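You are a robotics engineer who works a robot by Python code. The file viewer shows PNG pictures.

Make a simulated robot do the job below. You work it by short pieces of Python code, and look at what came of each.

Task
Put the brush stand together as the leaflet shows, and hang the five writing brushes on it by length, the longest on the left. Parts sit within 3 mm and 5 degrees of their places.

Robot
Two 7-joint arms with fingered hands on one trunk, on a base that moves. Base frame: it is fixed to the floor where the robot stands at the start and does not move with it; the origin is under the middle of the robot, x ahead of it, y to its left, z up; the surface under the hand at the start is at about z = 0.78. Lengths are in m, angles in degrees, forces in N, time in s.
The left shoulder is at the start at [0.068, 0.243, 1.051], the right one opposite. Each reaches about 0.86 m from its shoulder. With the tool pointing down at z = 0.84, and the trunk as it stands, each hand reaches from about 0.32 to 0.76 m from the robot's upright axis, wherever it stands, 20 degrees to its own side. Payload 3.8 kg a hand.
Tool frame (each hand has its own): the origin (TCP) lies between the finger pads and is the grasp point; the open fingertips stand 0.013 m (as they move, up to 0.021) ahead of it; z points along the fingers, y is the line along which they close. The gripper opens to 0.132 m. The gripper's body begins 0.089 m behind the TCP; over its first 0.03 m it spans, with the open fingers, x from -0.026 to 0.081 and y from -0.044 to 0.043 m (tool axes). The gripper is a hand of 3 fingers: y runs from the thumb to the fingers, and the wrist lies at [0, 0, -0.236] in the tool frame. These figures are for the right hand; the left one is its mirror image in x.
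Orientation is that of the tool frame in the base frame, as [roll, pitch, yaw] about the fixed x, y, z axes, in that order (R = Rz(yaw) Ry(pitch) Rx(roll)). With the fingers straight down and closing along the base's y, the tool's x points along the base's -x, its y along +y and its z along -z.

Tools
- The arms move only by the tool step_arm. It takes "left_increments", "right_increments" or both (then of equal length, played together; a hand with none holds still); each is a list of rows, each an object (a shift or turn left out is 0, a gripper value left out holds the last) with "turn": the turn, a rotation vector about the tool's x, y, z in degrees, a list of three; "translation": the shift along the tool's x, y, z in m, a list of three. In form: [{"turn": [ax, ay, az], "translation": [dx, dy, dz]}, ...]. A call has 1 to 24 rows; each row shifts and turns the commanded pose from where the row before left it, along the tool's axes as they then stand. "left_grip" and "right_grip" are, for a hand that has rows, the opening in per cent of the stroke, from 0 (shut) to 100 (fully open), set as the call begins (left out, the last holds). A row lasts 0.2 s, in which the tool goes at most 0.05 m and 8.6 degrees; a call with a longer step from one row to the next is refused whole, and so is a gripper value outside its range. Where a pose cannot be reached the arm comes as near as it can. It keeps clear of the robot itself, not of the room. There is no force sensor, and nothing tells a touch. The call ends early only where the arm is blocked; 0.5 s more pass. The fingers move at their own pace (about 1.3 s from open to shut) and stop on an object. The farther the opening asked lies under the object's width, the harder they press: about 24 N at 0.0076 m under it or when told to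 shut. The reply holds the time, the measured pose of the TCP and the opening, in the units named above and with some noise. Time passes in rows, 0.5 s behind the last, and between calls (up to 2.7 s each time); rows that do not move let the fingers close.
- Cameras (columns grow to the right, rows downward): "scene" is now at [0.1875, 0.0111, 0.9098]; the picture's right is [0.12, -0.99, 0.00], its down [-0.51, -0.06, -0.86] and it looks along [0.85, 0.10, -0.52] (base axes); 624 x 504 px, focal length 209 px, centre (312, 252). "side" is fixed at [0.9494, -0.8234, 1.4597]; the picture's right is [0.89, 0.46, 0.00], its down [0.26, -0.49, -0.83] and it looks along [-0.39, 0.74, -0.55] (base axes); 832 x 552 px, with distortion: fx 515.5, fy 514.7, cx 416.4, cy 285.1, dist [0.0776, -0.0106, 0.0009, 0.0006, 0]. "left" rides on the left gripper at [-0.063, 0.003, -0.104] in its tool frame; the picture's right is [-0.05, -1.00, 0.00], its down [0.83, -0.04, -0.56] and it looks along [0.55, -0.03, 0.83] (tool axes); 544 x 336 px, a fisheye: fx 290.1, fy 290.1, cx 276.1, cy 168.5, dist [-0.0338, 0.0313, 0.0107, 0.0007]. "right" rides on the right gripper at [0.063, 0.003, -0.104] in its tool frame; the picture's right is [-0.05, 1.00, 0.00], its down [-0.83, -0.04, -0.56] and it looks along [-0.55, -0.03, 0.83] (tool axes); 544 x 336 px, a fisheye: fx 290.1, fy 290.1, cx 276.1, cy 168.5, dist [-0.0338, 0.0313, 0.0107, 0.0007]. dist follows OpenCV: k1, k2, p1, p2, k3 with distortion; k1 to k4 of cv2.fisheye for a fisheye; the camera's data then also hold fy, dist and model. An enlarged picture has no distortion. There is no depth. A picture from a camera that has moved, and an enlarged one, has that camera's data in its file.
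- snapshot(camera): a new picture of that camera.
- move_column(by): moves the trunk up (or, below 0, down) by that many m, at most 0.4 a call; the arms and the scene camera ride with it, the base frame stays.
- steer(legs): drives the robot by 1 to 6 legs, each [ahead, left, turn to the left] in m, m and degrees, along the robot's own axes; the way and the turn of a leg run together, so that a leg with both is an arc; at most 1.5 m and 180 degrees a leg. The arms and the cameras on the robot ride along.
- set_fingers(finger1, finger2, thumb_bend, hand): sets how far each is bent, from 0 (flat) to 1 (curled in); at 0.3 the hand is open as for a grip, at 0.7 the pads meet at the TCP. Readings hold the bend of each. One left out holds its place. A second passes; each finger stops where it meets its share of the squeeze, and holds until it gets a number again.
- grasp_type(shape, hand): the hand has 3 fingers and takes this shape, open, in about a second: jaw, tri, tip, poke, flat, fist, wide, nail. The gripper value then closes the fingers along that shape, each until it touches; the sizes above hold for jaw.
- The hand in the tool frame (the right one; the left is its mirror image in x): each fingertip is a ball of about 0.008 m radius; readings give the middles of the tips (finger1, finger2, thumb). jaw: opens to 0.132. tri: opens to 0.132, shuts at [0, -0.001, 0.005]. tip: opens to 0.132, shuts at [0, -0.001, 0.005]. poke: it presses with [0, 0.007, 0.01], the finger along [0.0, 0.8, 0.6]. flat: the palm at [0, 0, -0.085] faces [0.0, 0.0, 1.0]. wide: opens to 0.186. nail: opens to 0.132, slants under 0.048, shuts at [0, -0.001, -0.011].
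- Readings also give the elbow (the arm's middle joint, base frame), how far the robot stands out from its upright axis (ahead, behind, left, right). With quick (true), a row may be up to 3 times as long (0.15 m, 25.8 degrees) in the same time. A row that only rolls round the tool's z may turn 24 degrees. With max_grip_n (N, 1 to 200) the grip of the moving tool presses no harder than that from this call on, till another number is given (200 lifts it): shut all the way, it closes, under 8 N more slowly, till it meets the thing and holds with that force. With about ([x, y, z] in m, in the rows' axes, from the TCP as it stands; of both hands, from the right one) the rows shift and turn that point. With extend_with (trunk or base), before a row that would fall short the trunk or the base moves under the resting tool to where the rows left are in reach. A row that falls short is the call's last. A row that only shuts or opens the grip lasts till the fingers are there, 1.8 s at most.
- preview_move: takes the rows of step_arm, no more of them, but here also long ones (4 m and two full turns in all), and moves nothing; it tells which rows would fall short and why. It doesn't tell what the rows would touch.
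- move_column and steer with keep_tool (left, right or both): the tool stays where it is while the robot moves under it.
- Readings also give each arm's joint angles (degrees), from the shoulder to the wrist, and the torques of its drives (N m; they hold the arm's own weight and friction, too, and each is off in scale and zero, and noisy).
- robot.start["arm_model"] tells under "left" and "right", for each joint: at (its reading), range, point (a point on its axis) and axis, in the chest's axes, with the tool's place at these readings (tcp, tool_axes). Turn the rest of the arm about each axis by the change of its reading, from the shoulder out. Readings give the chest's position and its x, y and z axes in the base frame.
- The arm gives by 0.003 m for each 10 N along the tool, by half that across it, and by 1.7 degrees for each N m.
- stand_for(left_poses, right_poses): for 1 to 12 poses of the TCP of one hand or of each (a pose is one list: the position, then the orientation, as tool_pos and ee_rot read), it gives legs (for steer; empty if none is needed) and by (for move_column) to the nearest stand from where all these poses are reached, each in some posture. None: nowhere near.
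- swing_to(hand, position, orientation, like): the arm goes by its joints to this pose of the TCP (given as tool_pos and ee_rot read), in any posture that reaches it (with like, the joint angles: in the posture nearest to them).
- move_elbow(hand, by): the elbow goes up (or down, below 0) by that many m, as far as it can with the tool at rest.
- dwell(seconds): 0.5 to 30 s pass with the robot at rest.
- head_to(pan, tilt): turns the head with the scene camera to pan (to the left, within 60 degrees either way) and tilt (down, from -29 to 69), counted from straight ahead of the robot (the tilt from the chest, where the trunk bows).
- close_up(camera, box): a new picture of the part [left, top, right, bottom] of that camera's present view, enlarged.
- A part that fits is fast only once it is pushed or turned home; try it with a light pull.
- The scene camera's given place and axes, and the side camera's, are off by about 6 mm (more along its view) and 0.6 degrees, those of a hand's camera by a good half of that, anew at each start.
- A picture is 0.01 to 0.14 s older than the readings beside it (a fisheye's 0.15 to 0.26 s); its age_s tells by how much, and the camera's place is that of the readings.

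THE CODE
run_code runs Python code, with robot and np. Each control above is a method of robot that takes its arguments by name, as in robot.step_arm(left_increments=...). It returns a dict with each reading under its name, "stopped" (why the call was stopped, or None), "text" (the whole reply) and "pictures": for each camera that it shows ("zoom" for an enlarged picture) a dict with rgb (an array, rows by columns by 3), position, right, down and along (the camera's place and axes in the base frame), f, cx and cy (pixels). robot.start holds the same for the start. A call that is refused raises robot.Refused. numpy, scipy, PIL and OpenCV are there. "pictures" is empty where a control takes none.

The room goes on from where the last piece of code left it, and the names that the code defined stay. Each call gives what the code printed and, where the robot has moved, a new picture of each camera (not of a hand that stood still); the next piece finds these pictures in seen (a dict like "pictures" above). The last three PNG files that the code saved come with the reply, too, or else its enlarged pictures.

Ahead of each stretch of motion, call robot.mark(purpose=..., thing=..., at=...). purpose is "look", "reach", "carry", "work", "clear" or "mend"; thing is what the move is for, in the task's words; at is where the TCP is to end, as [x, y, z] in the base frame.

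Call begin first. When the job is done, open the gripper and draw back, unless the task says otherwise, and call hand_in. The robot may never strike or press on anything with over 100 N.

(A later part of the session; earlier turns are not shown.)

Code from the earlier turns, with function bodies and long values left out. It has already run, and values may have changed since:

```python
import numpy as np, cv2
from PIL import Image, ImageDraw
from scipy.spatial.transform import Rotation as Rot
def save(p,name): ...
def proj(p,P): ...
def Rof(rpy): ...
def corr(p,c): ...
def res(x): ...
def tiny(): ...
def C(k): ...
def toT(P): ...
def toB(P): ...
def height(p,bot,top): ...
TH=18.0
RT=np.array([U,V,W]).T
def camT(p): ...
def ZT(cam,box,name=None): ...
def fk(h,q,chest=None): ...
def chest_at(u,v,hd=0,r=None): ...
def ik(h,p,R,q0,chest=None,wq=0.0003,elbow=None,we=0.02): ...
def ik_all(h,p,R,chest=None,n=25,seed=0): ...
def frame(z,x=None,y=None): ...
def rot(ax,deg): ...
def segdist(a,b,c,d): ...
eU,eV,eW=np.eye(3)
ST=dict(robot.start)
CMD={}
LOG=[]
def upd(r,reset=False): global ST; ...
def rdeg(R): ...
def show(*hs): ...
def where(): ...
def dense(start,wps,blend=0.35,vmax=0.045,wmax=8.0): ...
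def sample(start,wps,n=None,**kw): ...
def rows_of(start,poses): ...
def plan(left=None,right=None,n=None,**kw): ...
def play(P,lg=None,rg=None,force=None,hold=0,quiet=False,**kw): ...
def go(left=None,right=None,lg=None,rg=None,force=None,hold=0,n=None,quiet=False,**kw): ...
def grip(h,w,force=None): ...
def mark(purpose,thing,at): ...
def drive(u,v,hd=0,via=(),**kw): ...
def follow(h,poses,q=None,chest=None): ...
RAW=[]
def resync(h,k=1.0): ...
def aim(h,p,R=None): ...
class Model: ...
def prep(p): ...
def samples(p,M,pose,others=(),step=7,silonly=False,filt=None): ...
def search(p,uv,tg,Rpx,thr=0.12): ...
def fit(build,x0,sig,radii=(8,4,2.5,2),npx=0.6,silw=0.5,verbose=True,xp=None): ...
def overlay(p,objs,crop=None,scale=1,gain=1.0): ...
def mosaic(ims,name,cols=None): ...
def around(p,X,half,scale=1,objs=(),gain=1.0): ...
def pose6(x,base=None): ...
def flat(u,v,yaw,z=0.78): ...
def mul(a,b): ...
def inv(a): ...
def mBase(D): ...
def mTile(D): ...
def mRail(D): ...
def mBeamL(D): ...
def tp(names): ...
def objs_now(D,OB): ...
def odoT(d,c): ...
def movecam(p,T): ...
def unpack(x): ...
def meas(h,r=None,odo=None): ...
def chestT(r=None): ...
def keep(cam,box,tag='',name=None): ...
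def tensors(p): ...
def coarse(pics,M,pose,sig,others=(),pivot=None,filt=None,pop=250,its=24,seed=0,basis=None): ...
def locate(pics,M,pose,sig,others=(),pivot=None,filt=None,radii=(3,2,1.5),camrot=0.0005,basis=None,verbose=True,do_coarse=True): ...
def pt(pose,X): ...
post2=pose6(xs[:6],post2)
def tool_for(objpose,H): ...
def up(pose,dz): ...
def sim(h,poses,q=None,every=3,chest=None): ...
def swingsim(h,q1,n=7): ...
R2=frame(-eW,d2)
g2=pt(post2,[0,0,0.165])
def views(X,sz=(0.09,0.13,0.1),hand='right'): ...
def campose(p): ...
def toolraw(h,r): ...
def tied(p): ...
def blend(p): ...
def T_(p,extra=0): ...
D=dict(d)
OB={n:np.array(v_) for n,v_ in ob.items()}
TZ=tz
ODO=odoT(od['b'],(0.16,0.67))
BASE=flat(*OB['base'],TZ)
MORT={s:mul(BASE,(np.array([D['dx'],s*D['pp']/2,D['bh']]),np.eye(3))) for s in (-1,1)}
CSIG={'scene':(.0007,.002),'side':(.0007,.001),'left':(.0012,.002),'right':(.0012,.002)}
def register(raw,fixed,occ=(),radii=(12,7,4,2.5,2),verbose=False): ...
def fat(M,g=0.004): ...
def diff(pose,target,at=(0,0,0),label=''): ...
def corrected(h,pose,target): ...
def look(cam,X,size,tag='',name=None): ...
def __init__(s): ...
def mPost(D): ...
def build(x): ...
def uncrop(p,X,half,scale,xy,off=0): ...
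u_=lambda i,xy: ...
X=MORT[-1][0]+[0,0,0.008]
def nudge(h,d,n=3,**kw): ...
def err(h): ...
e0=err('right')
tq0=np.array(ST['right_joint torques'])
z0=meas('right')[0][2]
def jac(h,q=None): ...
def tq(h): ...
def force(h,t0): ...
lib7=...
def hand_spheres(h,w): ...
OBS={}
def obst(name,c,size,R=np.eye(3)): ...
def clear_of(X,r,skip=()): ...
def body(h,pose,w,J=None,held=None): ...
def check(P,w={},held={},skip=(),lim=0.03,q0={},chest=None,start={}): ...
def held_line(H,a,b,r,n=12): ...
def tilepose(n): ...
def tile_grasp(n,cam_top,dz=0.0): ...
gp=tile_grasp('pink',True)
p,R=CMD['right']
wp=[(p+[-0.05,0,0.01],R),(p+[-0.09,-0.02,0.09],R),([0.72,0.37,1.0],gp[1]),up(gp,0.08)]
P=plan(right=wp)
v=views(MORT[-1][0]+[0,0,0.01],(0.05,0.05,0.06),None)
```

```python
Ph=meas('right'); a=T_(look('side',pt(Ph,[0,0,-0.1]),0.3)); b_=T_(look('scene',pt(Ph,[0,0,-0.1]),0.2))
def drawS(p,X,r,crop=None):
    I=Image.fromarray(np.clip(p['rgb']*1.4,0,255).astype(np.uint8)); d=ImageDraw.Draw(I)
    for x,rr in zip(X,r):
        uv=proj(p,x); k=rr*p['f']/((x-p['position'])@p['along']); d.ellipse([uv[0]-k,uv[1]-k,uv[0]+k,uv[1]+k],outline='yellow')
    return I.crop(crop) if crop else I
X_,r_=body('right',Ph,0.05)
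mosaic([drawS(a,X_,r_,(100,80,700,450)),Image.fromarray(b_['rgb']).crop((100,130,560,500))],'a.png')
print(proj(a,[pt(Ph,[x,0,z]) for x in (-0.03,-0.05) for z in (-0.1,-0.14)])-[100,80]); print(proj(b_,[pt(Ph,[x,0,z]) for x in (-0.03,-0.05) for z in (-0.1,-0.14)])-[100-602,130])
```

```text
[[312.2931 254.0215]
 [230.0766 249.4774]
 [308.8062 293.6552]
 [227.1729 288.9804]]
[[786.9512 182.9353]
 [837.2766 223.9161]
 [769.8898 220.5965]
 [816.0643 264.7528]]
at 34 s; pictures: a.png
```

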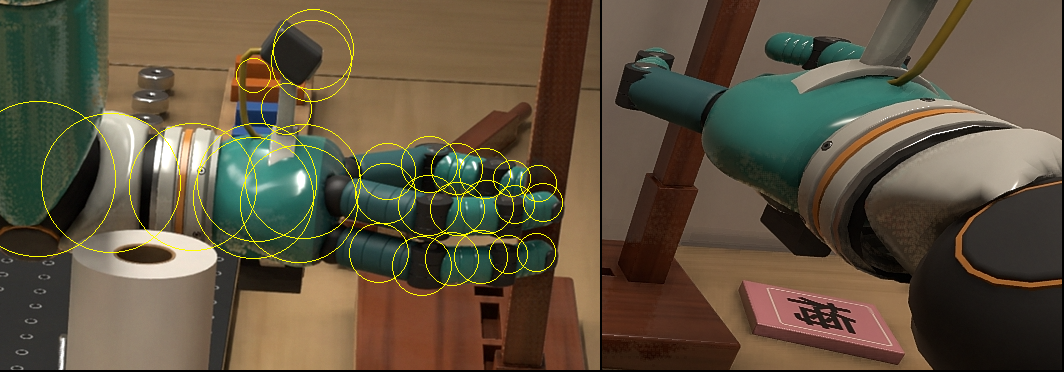

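```python
_hs=hand_spheres
def hand_spheres(h,w):
    sx=1 if h=='right' else -1
    return np.r_[_hs(h,w),[(-sx*0.036,0,-0.112,0.014),(-sx*0.036,0,-0.128,0.014)]]
p,R=CMD['right']
go(right=[(p+[-0.04,0.003,0.025],R),(p+[-0.09,-0.01,0.09],R)])
mark('reach','post',g2)
tgt=g2+[-0.15,0,0.2]; q,e,a,J=ik('left',tgt,R2,np.array([109,90,-103,104,106,-76,11.]))
def baseargs(pose):
    t,R=mul(inv(ODO),pose); return dict(position=[float(x) for x in toB(t)],orientation=[float(x) for x in Rot.from_matrix(RT@R).as_euler('xyz',degrees=True)])
def swing(h,pose,q):
    r=upd(robot.swing_to(hand=h,like=[float(x) for x in q],**baseargs(pose))); CMD[h]=pose; show(h); return r
try: r=swing('left',(tgt,R2),q); print(r['text'][:300])
except robot.Refused as ex: print('refused',ex)
```

```text
right p [0.6687 0.4705 1.0414] err mm [ 0.  -0.4 -3.3] deg [ 0.07  0.15 -0.09] w 0.0497 q [ 100   60 -122  138  -19 -103 -141] elb [0.46 0.25 1.24]
left p [0.596  1.0542 0.9964] err mm [-1.  -1.7  0.4] deg [ 0.13  0.06 -0.15] w 0.0385 q [105  91 -97 104 105 -78  11] elb [0.33 1.18 1.29]
clock: 39.7
left_tool_pos: [0.2386, 1.1841, 0.9964]
left_ee_rot: [-179.9, -0.1, 87.9]
left_gripper_width: 0.0385
left_shape: jaw
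left_bend: [0.58, 0.58, 0.58]
left_fingertips: [[-0.0119, 0.0278, 0.0066], [0.0119, 0.0287, 0.0054], [-0.0002, -0.0286, 0.0058]]
left_joint angles: [104.6, 90.9, -97.3, 10
at 40 s; pictures: scene, right, left, side
```

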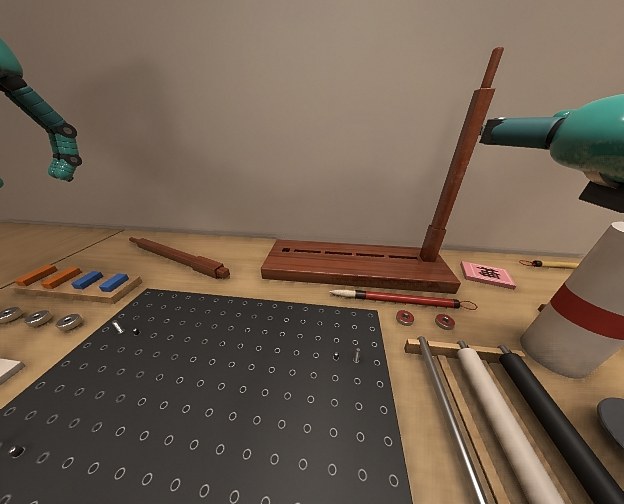

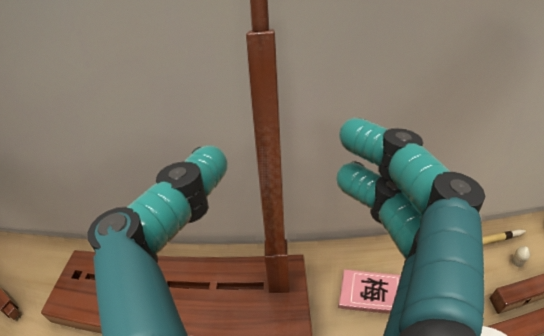

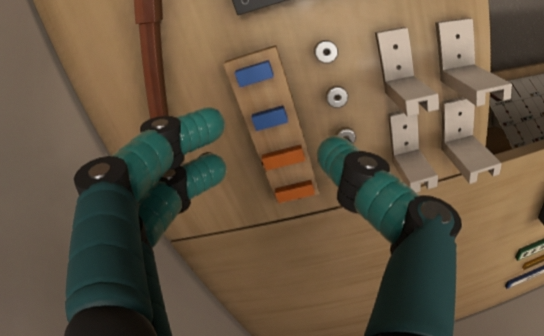

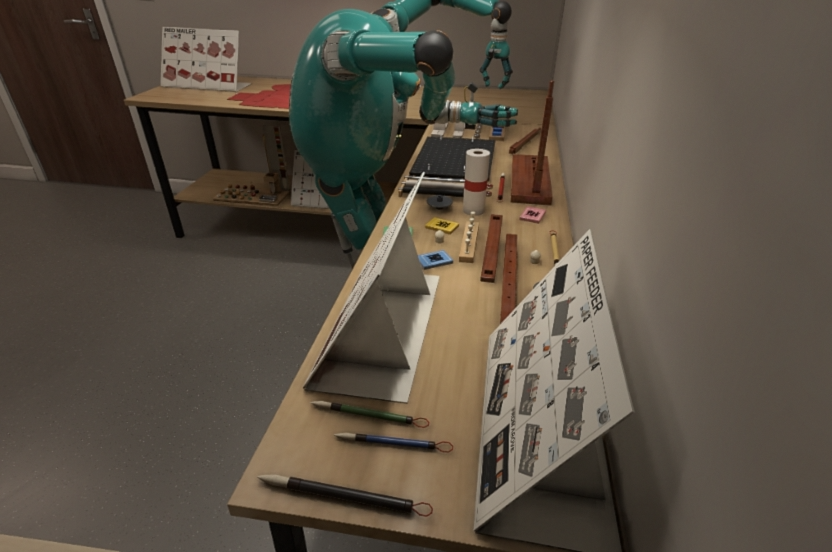

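```python
Lp=[look('left',pt(post2,[0,0,0.05]),0.16)]
go(left=[(g2+[0,0,0.10],R2),(g2+[0,0,0.05],R2)],lg=0.042)
Lp+=[look('left',pt(post2,[0,0,0.14]),0.10),look('left',pt(post2,[0,0,0.28]),0.13)]
pics=[T_(p) for p in Lp]
p2b=locate(pics[1:],mPost(D),post2,[.003,.003,.0002,1e-4,1e-4,.02],pivot=[0,0,.165])
diff(p2b,post2,(0,0,.165)); print(pt(p2b,[0,0,.165]),meas('left')[0])
mosaic([overlay(p,[dict(M=mPost(D),pose=p2b)],None,0.6) for p in pics[1:]],'a.png')
```

```text
left p [0.7493 1.0529 0.8486] err mm [ 2.2 -3.   2.6] deg [0.13 0.06 0.15] w 0.0403 q [ 88  56 -98  54 109 -69  -8] elb [0.47 1.08 1.18]
p0 0:106/0.19 | p1 0:129/0.34
  sd mm [0.13 0.34 0.19] deg [0.01 0.01 0.04]
 off mm [ 0.13 -0.65  0.69] deg [-0.12  0.    0.  ]
[0.7467 1.0568 0.7885] [0.7493 1.0529 0.8486]
at 42 s; pictures: scene, left, side, a.png
```

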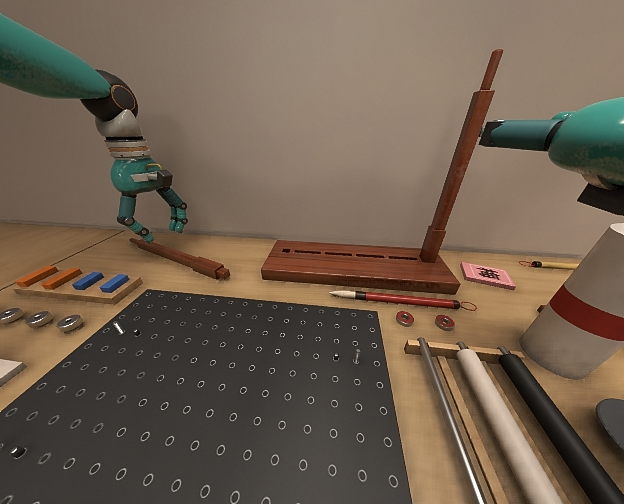

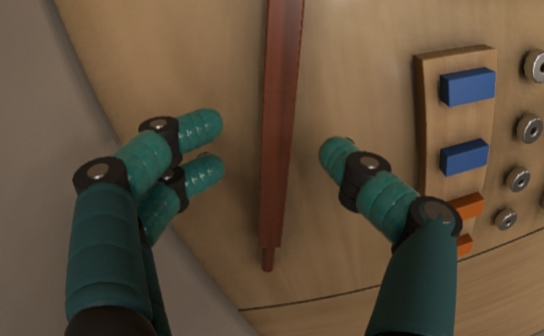

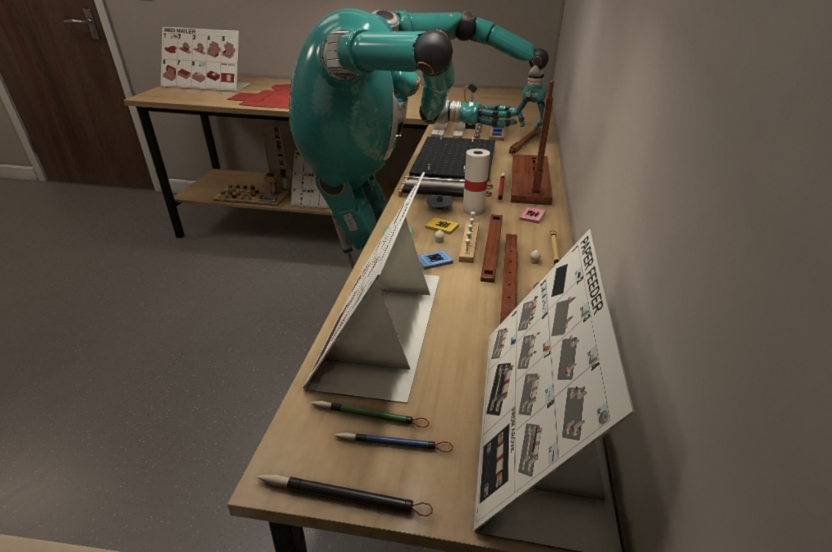

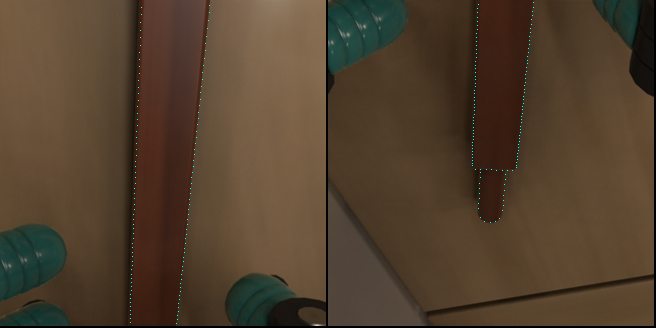

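```python
g2=pt(p2b,[0,0,.164]); g2[2]=0.7955
go(left=[(g2-0.0005*err('left'),R2,0.5)],hold=1)
d_=g2-meas('left')[0]; print(d_*1000)
if np.abs(d_*[1,0.4,1]).max()>0.0015: nudge('left',d_,1)
grip('left',0.0)
postHL=mul(inv(meas('left')),p2b); print(postHL)
# the post's face toward the tool's z goes to the wall side
postHL=(postHL[0],postHL[1]@rot(eW,180))
hov2=tool_for(up(MORT[1],D['tl']+0.012),postHL); print(hov2)
p,R=CMD['left']
P=plan(left=[(p+[0,0,0.025],R,0.4),(p+[-0.02,-0.02,0.11],R),(hov2[0]+[-0.02,0.03,0.08],hov2[1]),(hov2[0],hov2[1],0.6)])
check(P,held={'left':held_line(postHL,[0,0,-0.01],[0,0,0.32],0.012)}); tiny()
```

```text
left p [0.7447 1.0568 0.7948] err mm [-0.5 -0.6  0.6] deg [ 0.09 -0.03  0.25] w 0.0403 q [ 82  53 -96  49 108 -65 -10] elb [0.47 1.07 1.15]
[ 1.6222 -0.9152  0.7   ]
left p [0.7456 1.0566 0.7958] err mm [-1.3  0.1  0.9] deg [ 0.09 -0.03  0.25] w 0.0405 q [ 82  53 -96  49 108 -65 -10] elb [0.47 1.07 1.15]
left p [0.7458 1.0559 0.795 ] err mm [-1.1 -0.6  0.1] deg [0.13 0.06 0.15] w 0.0246 q [ 82  53 -96  49 108 -65 -10] elb [0.47 1.07 1.15]
(array([-0.1638, -0.0003,  0.0039]), array([[ 0.0155, -0.0048,  0.9999],
       [-0.0016,  1.    ,  0.0048],
       [-0.9999, -0.0017,  0.0155]]))
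(array([0.7599, 0.782 , 1.0005]), array([[-0.0155,  0.0017,  0.9999],
       [ 0.0048, -1.    ,  0.0017],
       [ 0.9999,  0.0048,  0.0155]]))
left 21 rows; ik err 0.0 q end [  98.   42. -117.  112.  -12.  -93.   42.] J5 -12.0 108.0 J6 -93.0 -65.0 J7 -10.0 42.0 {'table': (2, 0), 'base': (8, 20)}
at 44 s; pictures: scene, left, side
```

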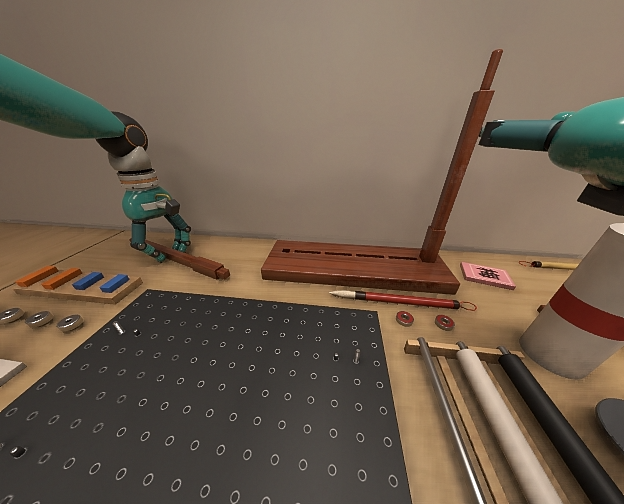

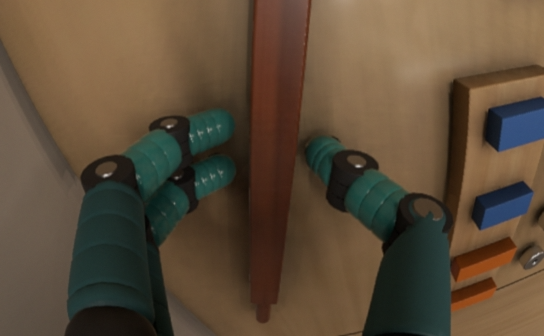

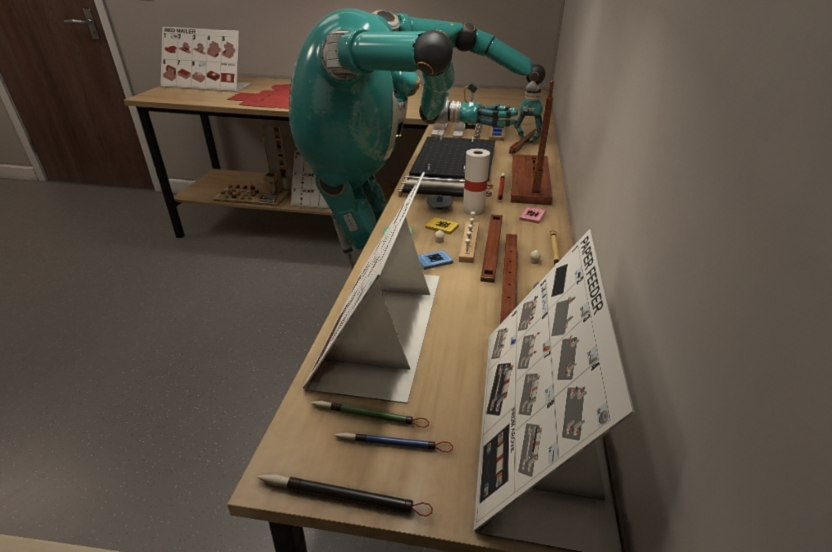

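```python
r=upd(robot.dwell(seconds=0.6)); show('left'); print(ST['left_fingertips'],ST['left_bend'])
look('left',meas('left')[0],0.09,name='a.png'); save(RAW[-1],'a.png')
```

```text
left p [0.7453 1.0556 0.793 ] err mm [-1.6 -0.9 -1.9] deg [ 0.09 -0.03  0.15] w 0.0155 q [ 82  53 -96  49 108 -65 -10] elb [0.47 1.07 1.15]
[[-0.0123, 0.0159, 0.0048], [0.0121, 0.016, 0.0055], [0.0004, -0.0147, 0.0039]] [0.66, 0.65, 0.66]
at 45 s; pictures: scene, left, side, a.png
```

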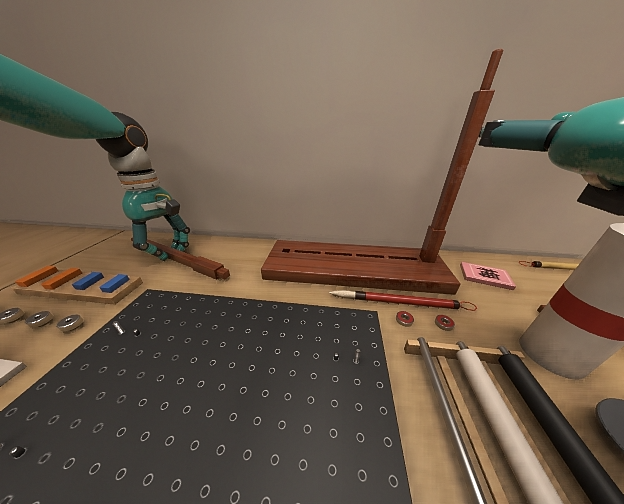

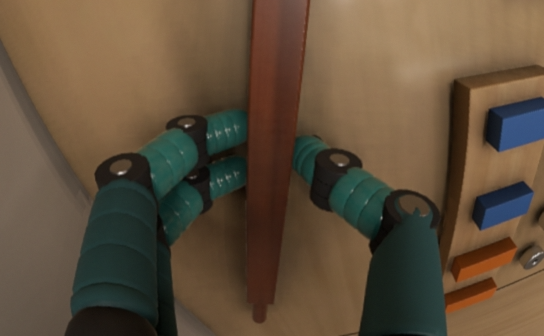

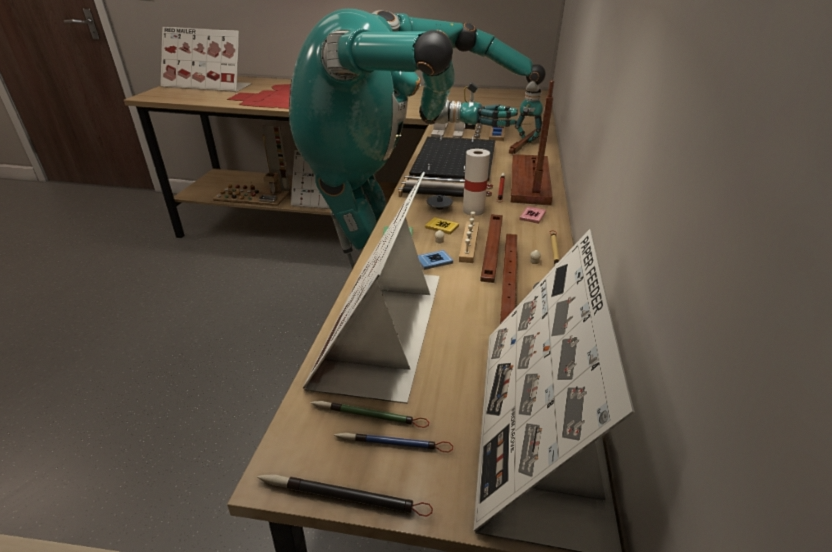

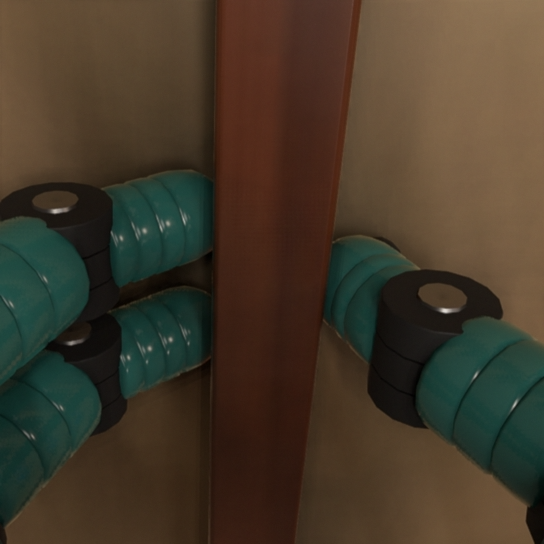

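```python
mark('carry','post',tool_for(MORT[1],postHL)[0])
play(P,hold=2)
def views(X,sz=(0.09,0.13,0.1),hand=None):
    return [look('scene',X,sz[0]),look('side',X,sz[1])]+([look(hand,X,sz[2])] if hand else [])
POST1=MORT[-1]
v=views(MORT[1][0]+[0,0,0.03],(0.12,0.13,0.14),'right')+[look('scene',MORT[1][0]+[0,0,0.27],0.2),look('side',MORT[1][0]+[0,0,0.2],0.42),look('left',MORT[1][0]+[0,0,0.28],0.14),look('right',MORT[1][0]+[0,0,0.2],0.3)]
pp=mul(meas('left'),postHL)
pics=register(v,[(mBase(D),BASE)],[(fat(mPost(D)),pp),(fat(mPost(D)),POST1)],verbose=True)
p2=locate(pics,mPost(D),pp,[.003,.003,.002,.015,.015,.03],others=[(fat(mPost(D),0.001),POST1)],pivot=[0,0,.12],camrot=0.0003)
diff(p2,up(MORT[1],D['tl']),(0,0,-D['tl']))
ob_=[dict(M=mPost(D),pose=p2),dict(M=mBase(D),pose=BASE)]; X=MORT[1][0]+[0,0,0.018]
mosaic([around(pics[0],X,(80,75),2.2,ob_,1.6),around(pics[1],X,(45,42),4,ob_,1.6),around(pics[2],X,(80,75),2.2,ob_,1.6)],'a.png')
```

```text
left p [0.7605 0.7813 0.9999] err mm [ 0.6 -0.7 -0.6] deg [-0.31  0.07 -0.05] w 0.0145 q [ 101   40 -121  112   -8  -94   46] elb [0.51 0.98 1.21]
p0 0:195/0.24 | p1 0:111/0.25 | p2 0:105/0.30 | p6 0:83/0.07
  left [0. 0. 0.] [0. 0. 0.]
  right [ 1.2  0.8 -0.2] [ 0.03 -0.07  0.03]
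  scene [-0.2  0.1 -0.1] [-0.06 -0.    0.01]
  side [0.  0.  0.1] [ 0.  0. -0.]
p0 0:163/0.37 | p1 0:119/0.23 | p2 0:181/0.51 | p3 0:143/0.75 | p4 0:211/0.21 | p5 0:147/0.46 | p6 0:150/0.24
  sd mm [0.11 0.07 0.14] deg [0.04 0.04 0.24]
 off mm [-1.06 -0.77  9.13] deg [ 0.03 -0.07  1.5 ]
at 49 s; pictures: scene, left, side, a.png
```

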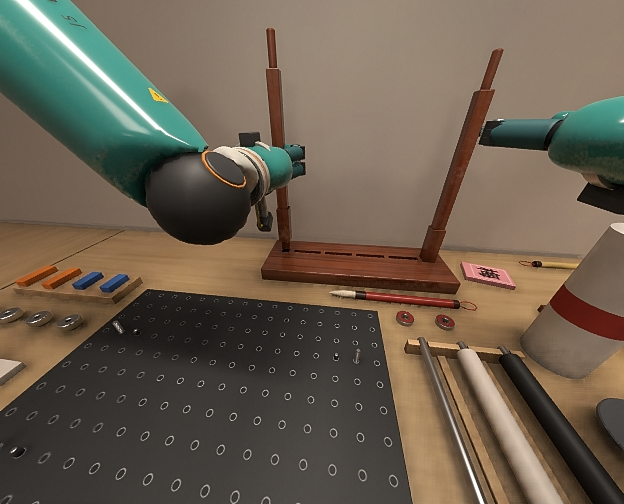

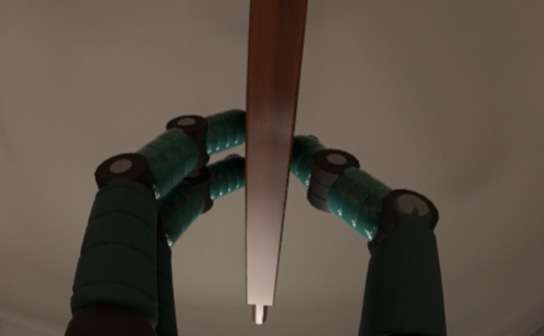

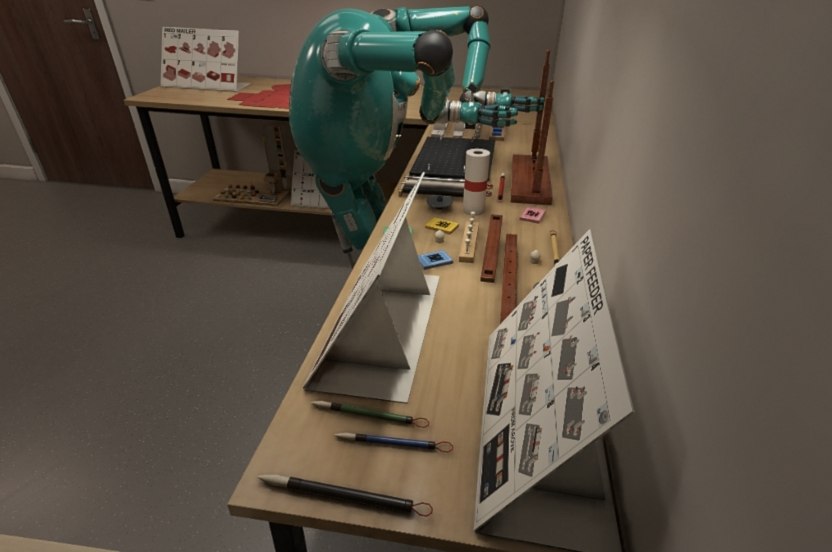

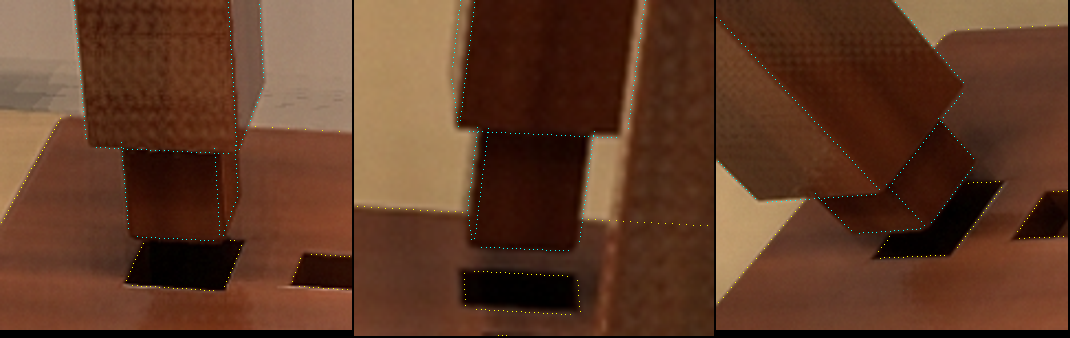

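```python
def insert(h,target_cmd,above,depth,axis=(0,0,-1),first=0.004,over=0.0015,fmax=3.0,n=3):
    """target_cmd: commanded pose with the part at the rim; goes via 'above' before it to 'first' inside, then on"""
    ax=np.array(axis,float); t0=tq(h); p,R=target_cmd
    go(**{h:[(p-ax*above,R,0.15),(p+ax*first,R,0.1)]},blend=0.1,quiet=True); f=force(h,t0); print('in',first,'force',f,'err',err(h).round(1))
    if f@ax>fmax: print('MEETS RIM?'); return False
    go(**{h:[(p+ax*(depth+over),R,0.15)]},quiet=True); f=force(h,t0); print('home force',f,'err',err(h).round(1)); return True
mark('work','post',tool_for(MORT[1],postHL)[0])
ok=insert('left',corrected('left',p2,up(MORT[1],D['tl'])),0.003,D['tl'],first=0.005)
v=views(MORT[1][0]+[0,0,0.01],(0.05,0.05))
mosaic([around(T_(v[0]),X,(90,70),1.5,[],1.8),around(T_(v[1]),X,(40,35),3,[],1.8)],'a.png')
```

```text
in 0.005 force [ -0.9   0.1 -11. ] err [ 0.3 -0.6  4.9]
MEETS RIM?
at 51 s; pictures: scene, left, side, a.png
```

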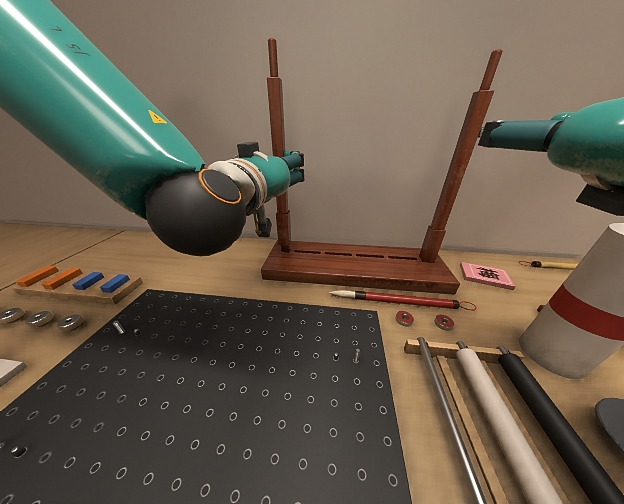

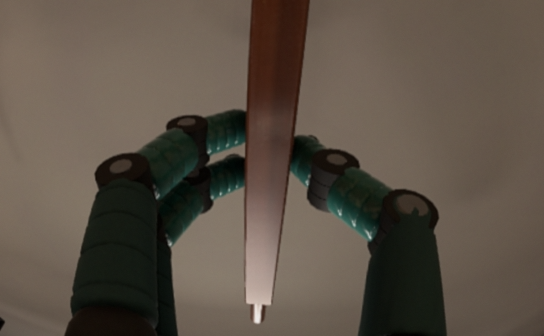

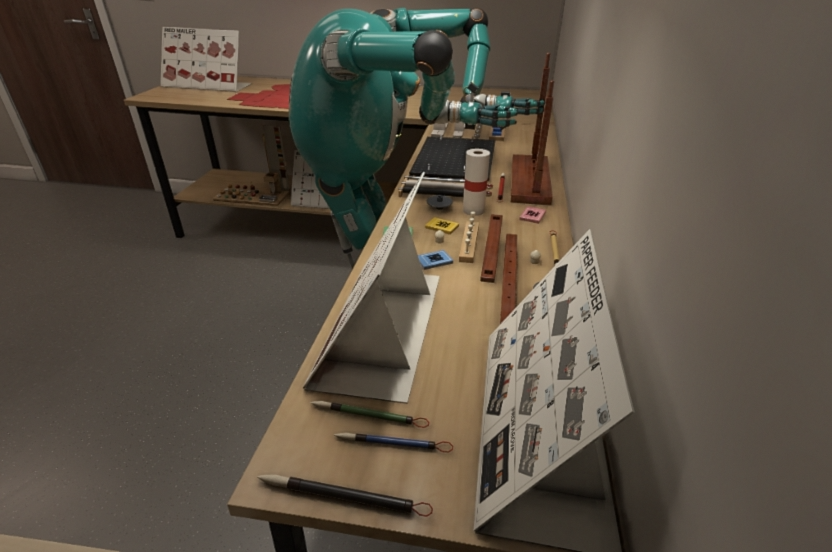

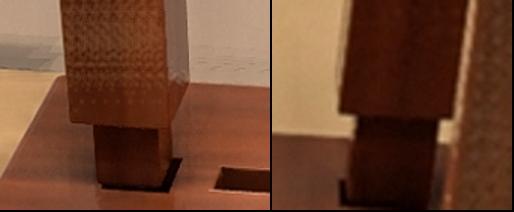

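```python
v=views(MORT[1][0]+[0,0,0.01],(0.05,0.05,0.05),'right'); X=MORT[1][0]+[0,0,0.004]
mosaic([around(T_(v[0]),X,(50,40),3.5,[],2.0),around(T_(v[1]),X,(25,20),7,[],2.0),around(T_(v[2]),X,(100,80),1.75,[],2.0)],'a.png')
```

```text
at 51 s; pictures: a.png
```

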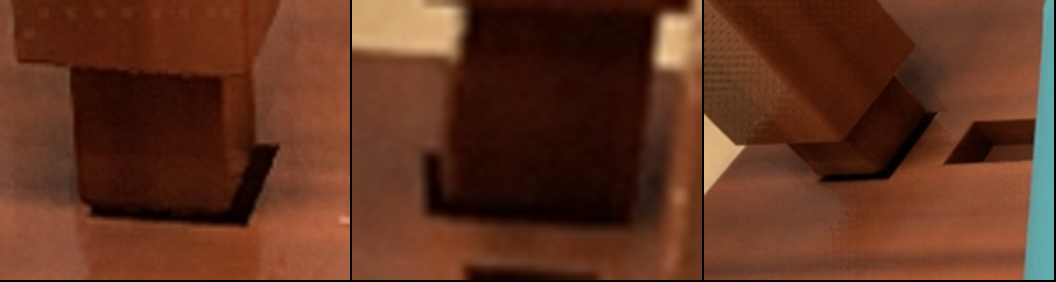

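```python
mark('mend','post',tool_for(MORT[1],postHL)[0])
t0=tq('left'); p,R=CMD['left']
go(left=[(p+[0,0,0.0045],R,0.15),(p+[-0.0012,-0.0018,0.0045],R,0.05),(p+[-0.0012,-0.0018,0.0005],R,0.1)],blend=0.1); print(force('left',t0))
v=views(MORT[1][0]+[0,0,0.01],(0.05,0.05,0.05),'right')
mosaic([around(T_(v[0]),X,(50,40),3,[],2.0),around(T_(v[1]),X,(25,20),6,[],2.0)],'a.png')
```

```text
left p [0.7615 0.7808 0.9914] err mm [ 1.5 -0.3  4.5] deg [-0.27 -0.68  0.25] w 0.0144 q [ 100   39 -122  110  -11  -93   47] elb [0.51 0.99 1.21]
[ 0.6 -0.6  1.4]
at 52 s; pictures: scene, left, side, a.png
```

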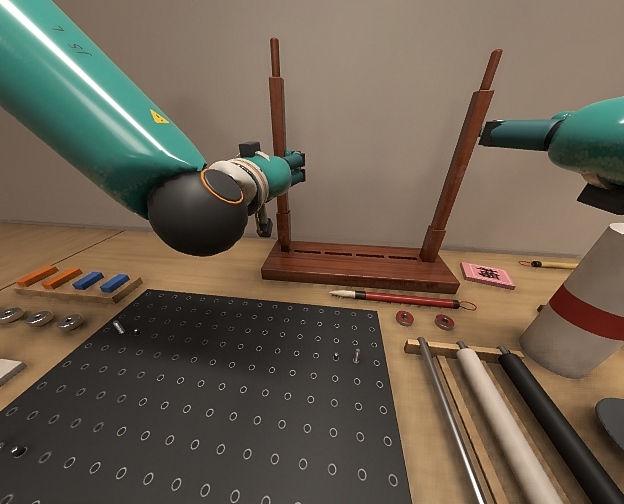

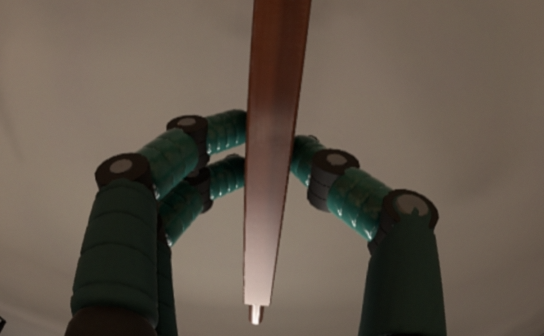

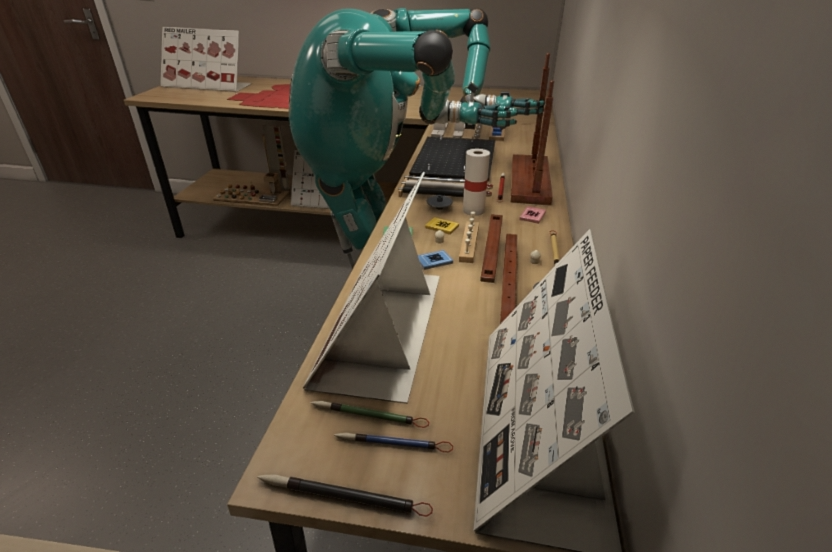

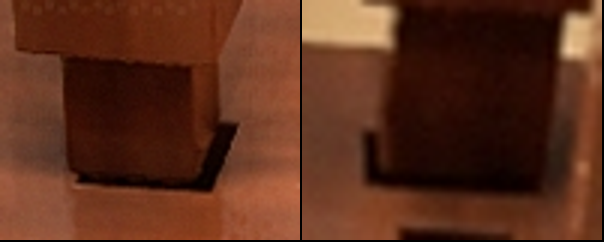

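```python
nudge('left',[0,0,0.0075],2,hold=1)
def meas_post(h,H,s,others):
    v=views(MORT[s][0]+[0,0,0.03],(0.12,0.13,0.12),'right')+[look('scene',MORT[s][0]+[0,0,0.27],0.2),look('side',MORT[s][0]+[0,0,0.2],0.42),look('right',MORT[s][0]+[0,0,0.2],0.3)]
    pp=mul(meas(h),H)
    pics=register(v,[(mBase(D),BASE)],[(fat(mPost(D)),pp)]+others)
    p2=locate(pics,mPost(D),pp,[.002,.002,.002,.015,.015,.02],others=others,pivot=[0,0,.12],camrot=0.0002)
    diff(p2,up(MORT[s],D['tl']),(0,0,-D['tl'])); return p2,pics
postHL=mul(inv(meas('left',LOG[-4])),p2)
p2,pics=meas_post('left',postHL,1,[(fat(mPost(D),0.001),POST1)])
v=views(MORT[1][0]+[0,0,0.01],(0.05,0.05,0.05),'right')
mosaic([around(T_(v[0]),X,(50,40),3,[],2.0),around(T_(v[1]),X,(25,20),6,[],2.0),around(pics[2],X,(60,60),2,[dict(M=mPost(D),pose=p2),dict(M=mBase(D),pose=BASE)],2.0)],'a.png')
```

```text
left p [0.76   0.7804 0.9954] err mm [-0.1 -0.8  1. ] deg [-0.15 -0.07  0.25] w 0.0144 q [ 101   40 -122  111  -10  -93   47] elb [0.51 0.98 1.21]
p0 0:171/0.50 | p1 0:127/0.63 | p2 0:195/0.40 | p3 0:152/0.20 | p4 0:212/0.61 | p5 0:150/0.23
  sd mm [0.1  0.09 0.14] deg [0.04 0.04 0.26]
 off mm [-1.79 -1.01  4.04] deg [ 0.12  0.1  -1.35]
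at 53 s; pictures: scene, left, side, a.png
```

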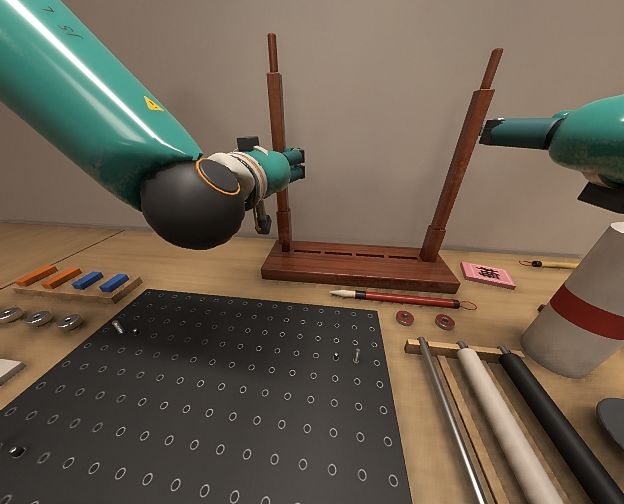

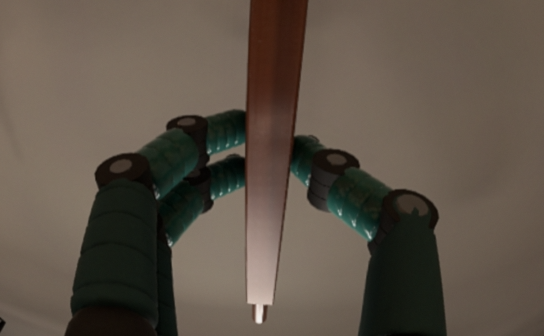

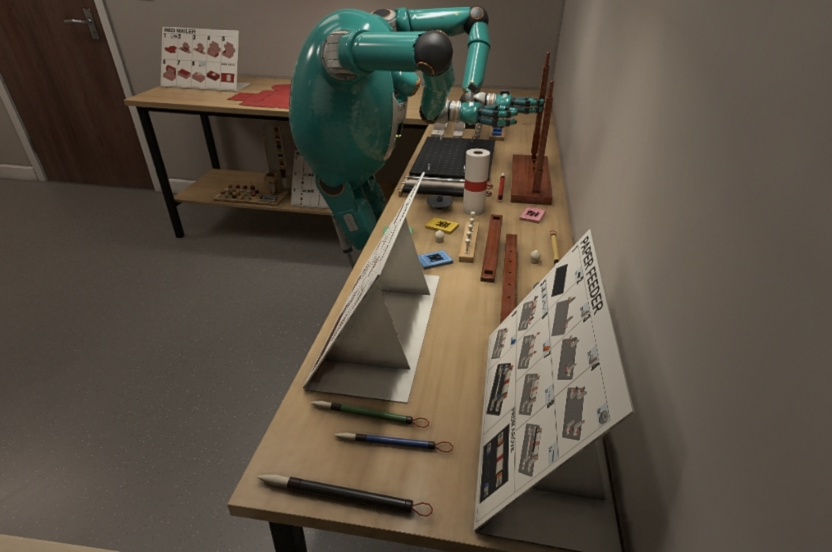

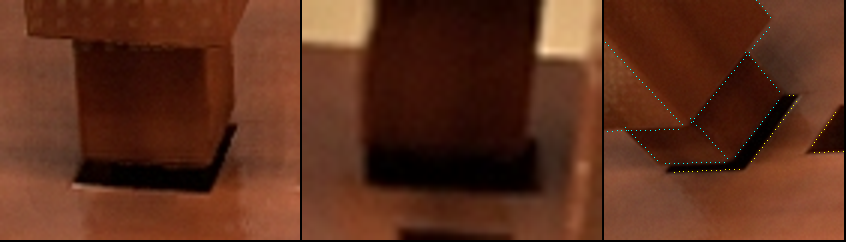

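```python
mark('work','post',tool_for(MORT[1],postHL)[0])
p,R=CMD['left']; Rn=rot(eW,0.7)@R
ok=insert('left',(p+[0.0009,0.0007,-0.0035],Rn),0.0028,D['tl'],first=0.003)
v=views(MORT[1][0]+[0,0,0.01],(0.05,0.05))
mosaic([around(T_(v[0]),X,(50,40),3,[],2.0),around(T_(v[1]),X,(25,20),6,[],2.0)],'a.png')
```

```text
in 0.003 force [ 1.  -0.4 -0.4] err [ 0.1 -0.6 -0.1]
home force [ 0.7 -1.1 -5.6] err [ 1.4 -0.6  2.2]
at 55 s; pictures: scene, left, side, a.png
```

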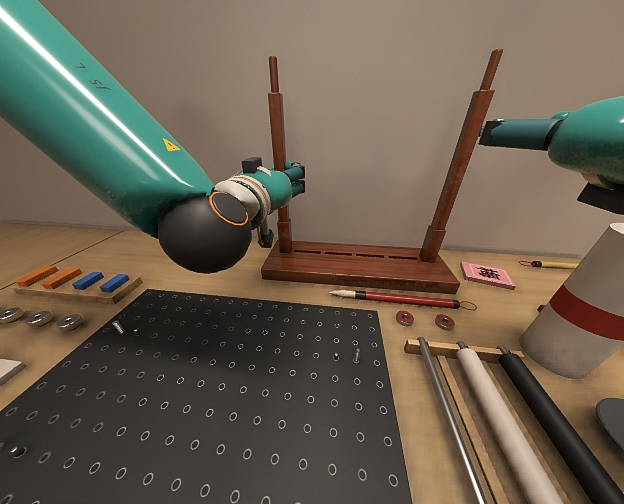

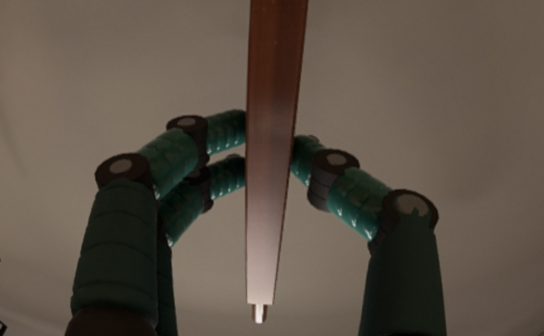

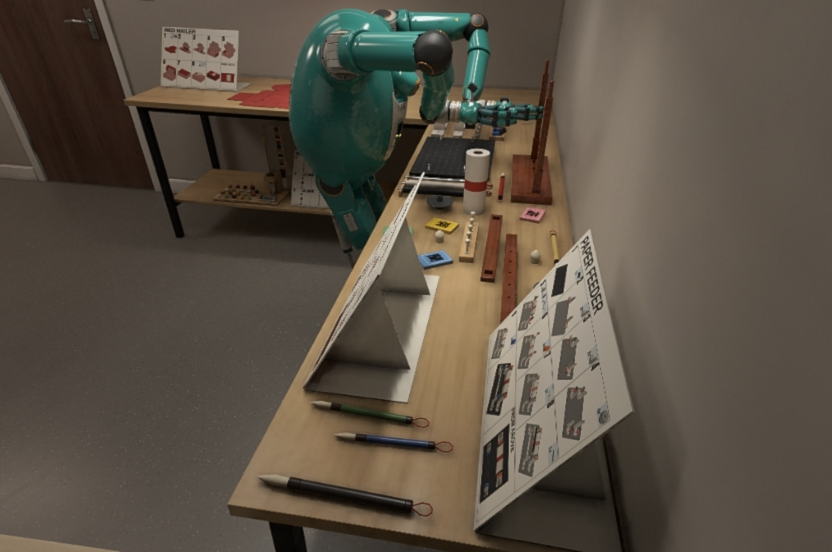

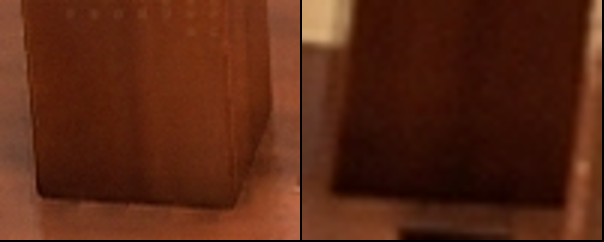

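```python
mark('clear','post',[0.68,0.78,1.02])
def grip(h,w,force=None,extra=()):
    a={h+'_increments':[{'translation':[0,0,0],'turn':[0,0,0]}]*(1+len(extra)),h+'_grip':float(np.clip(w/0.132*100,0,100))}
    if force is not None: a['max_grip_n']=force
    r=upd(robot.step_arm(**a)); show(h); return r
nudge('left',[0,0,0.0015],1,quiet=True); grip('left',0.045)
obst('post2',MORT[1][0]+[0,0,0.163],[0.02,0.02,0.326])
obst('head',[0.31,0.67,1.07],[0.14,0.12,0.12]); obst('belly',[0.17,0.67,0.98],[0.32,0.30,0.36])
# tile frame: x to its top, z out of its face, origin at the middle of its back
def hand_over(c=(0.63,0.62,0.96),phi=45,tau=25):
    zr=rot(eW,phi)@rot(eV,tau)@eU; t=rot(eW,phi)@rot(eV,tau)@eW
    return np.array(c,float),frame(-zr,t)
def left_on_tile(tilt=0,shift=0.0,depth=0.013):
    """left tool pose in the tile frame; tilt>0 leans the wrist to the tile's left (+y)"""
    R=rot(eW,tilt)@frame(-eU,y=-eW)
    return np.array([D['th']/2-depth,shift,D['tt']/2])-R[:,2]*0.0045,R
SLOT={n:mul(BASE,(np.array([D['dx'],k*D['sp'],D['bh']]),np.eye(3))) for n,k in (('pink',1.5),('blue',.5),('yellow',-.5),('green',-1.5))}
def tile_at(n,dz):
    """tile upright with its lower edge dz over the slot's rim"""
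    return mul(SLOT[n],(np.array([D['tt']/2,0,D['th']/2+dz]),frame(-eU,eW)))
LG={'pink':left_on_tile(-20,-0.004),'blue':left_on_tile(0),'yellow':left_on_tile(12),'green':left_on_tile(38,0.005,0.016)}
HO=hand_over(); qs={}
for n in LG:
    print(n); th=mul(HO,LG[n]); ps=sample(th,[mul(tile_at(n,0.05),LG[n]),mul(tile_at(n,-0.012),LG[n])])
    q0=ik('left',*th,np.array([105,60,-110,95,90,-70,60.]))[0]; print(q0.round())
    check({'left':[th]+ps},{'left':0.03},q0={'left':q0})
tiny()
```

```text
left p [0.7617 0.7814 0.9713] err mm [ 0.7 -0.5 -0.9] deg [-0.15 -0.07  0.05] w 0.0451 q [  98   38 -122  108  -12  -93   48] elb [0.51 0.98 1.19]
pink
[ 106.    1.  -84.   12.  122. -113.   76.]
left 10 rows; ik err 10.0 q end [ 98.  -1. -96.  11.  93. -88.  32.] J5 93.0 122.0 J6 -114.0 -88.0 J7 31.0 76.0 {'post2': (24, 8), 'belly': (-23, 9)}
  arms apart 38 0
blue
[107.  31. -90.  68. 131. -77.  96.]
left 10 rows; ik err 0.0 q end [ 99.   4. -98.  19. 112. -78.  32.] J5 112.0 131.0 J6 -84.0 -77.0 J7 32.0 96.0 {'belly': (-7, 9)}
yellow
[106.  41. -90.  84. 126. -60. 102.]
left 10 rows; ik err 4.2 q end [ 98.  -1. -91.  11. 116. -73.  28.] J5 116.0 126.0 J6 -76.0 -60.0 J7 28.0 102.0 {'belly': (-22, 9)}
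green
[ 98.  55. -89. 111.  91. -30. 131.]
left 10 rows; ik err 1.5 q end [ 91.   1. -70.  11. 118. -63.  15.] J5 91.0 118.0 J6 -63.0 -30.0 J7 15.0 131.0 {'post1': (26, 8), 'post2': (25, 6), 'belly': (-15, 9)}
at 57 s; pictures: scene, left, side
```

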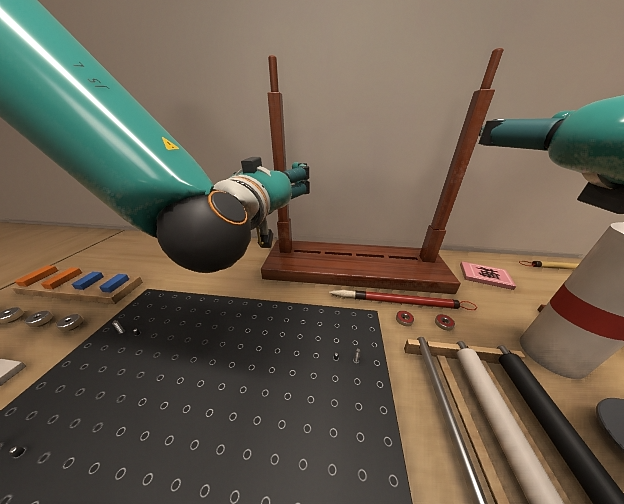

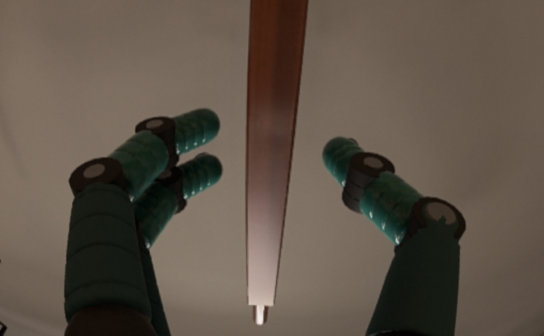

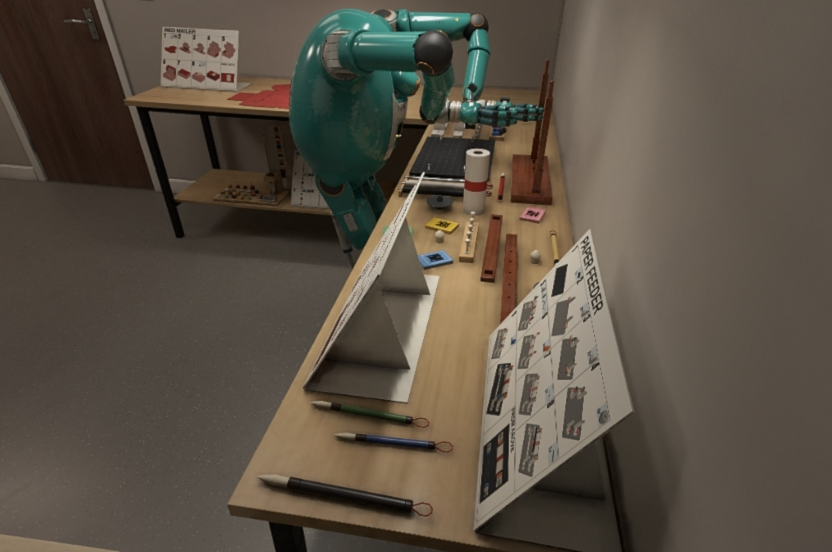

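```python
p,R=CMD['left']
go(left=[(p+[-0.05,0,0.01],R),(p+[-0.09,0,0.05],R)])
mark('reach','tile',tile_grasp('pink',True)[0])
def relocate(u,v,hd=0,via=()):
    """drive; afterwards the reading's drift is measured against fixed parts"""
    off={h:mul(inv(meas(h)),CMD[h]) for h in CMD}
    t,R=mul(inv(ODO),(np.array([u,v,0.]),rot(eW,hd)))
    drive(t[0],t[1],rdeg(R)[2],via)
    x,y,a=ST['robot x, y, heading']; c=pt(ODO,toT([x,y,0])); Rz=rot(eW,a-TH)
    obst('head',c+Rz@[0.15,0,1.07],[0.13,0.11,0.11],Rz); obst('belly',c+Rz@[0.0,0,0.96],[0.30,0.26,0.30],Rz)
relocate(0.187,0.55,0)
def fix_odo(raw,fixed,occ=(),radii=(20,12,7,4,2.5,2)):
    global ODO
    x,y,a=ST['robot x, y, heading']; c=pt(ODO,toT([x,y,0])); pics=[T_(p) for p in raw]; ks=sorted({p['cam'] for p in raw})
    def build(x):
        O=odoT(x[:3],c)
        return [corr(movecam(p,O),x[3+6*ks.index(p['cam']):9+6*ks.index(p['cam'])]) for p in pics],[dict(M=m,pose=q) for m,q in fixed]+[dict(M=m,pose=q,occ=True) for m,q in occ]
    xs,sd_=fit(build,np.zeros(3+6*len(ks)),np.r_[.005,.005,.4,np.concatenate([[CSIG[k][0]]*3+[CSIG[k][1]]*3 for k in ks])],radii=radii)
    print('drift mm',(xs[:2]*1000).round(1),'deg',xs[2].round(2),sd_[:3].round(4)); O=odoT(xs[:3],c); ODO=mul(O,ODO)
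    for h in CMD: CMD[h]=mul(O,CMD[h])
    for p in raw: p['odo']=ODO
    return build(xs)
POST2=MORT[1]
raw=[look('scene',[0.76,0.52,0.81],0.22),look('scene',[0.76,0.74,0.81],0.22),look('scene',tilepose('pink')[0],0.15),look('right',[0.76,0.40,0.80],0.22)]
pics,ob_=fix_odo(raw,[(mBase(D),BASE),(mTile(D),tilepose('pink'))],[(fat(mPost(D)),POST1),(fat(mPost(D)),POST2)])
mosaic([overlay(pics[i],ob_,None,0.6) for i in (0,3)],'a.png')
```

```text
left p [0.6722 0.7825 1.0207] err mm [ 1.3  0.6 -1.5] deg [-0.11  0.02  0.05] w 0.0452 q [ 102   41 -122  130  -10 -110   43] elb [0.5  0.99 1.22]
robot [0.1851 0.5469] 0.0 chest [0.1802 0.5471 1.1762] pitch 9.7 [-0.472, 0.01] [0.522, 0.28, 0.396, 0.494] t 60.1
p0 0:242/0.26 | p1 0:240/0.30 | p2 0:52/0.20 1:114/0.70 | p3 0:51/0.67 1:95/0.20
drift mm [-1.   0.9] deg -0.07 [0.0007 0.0009 0.0925]
at 60 s; pictures: scene, right, left, side, a.png
```

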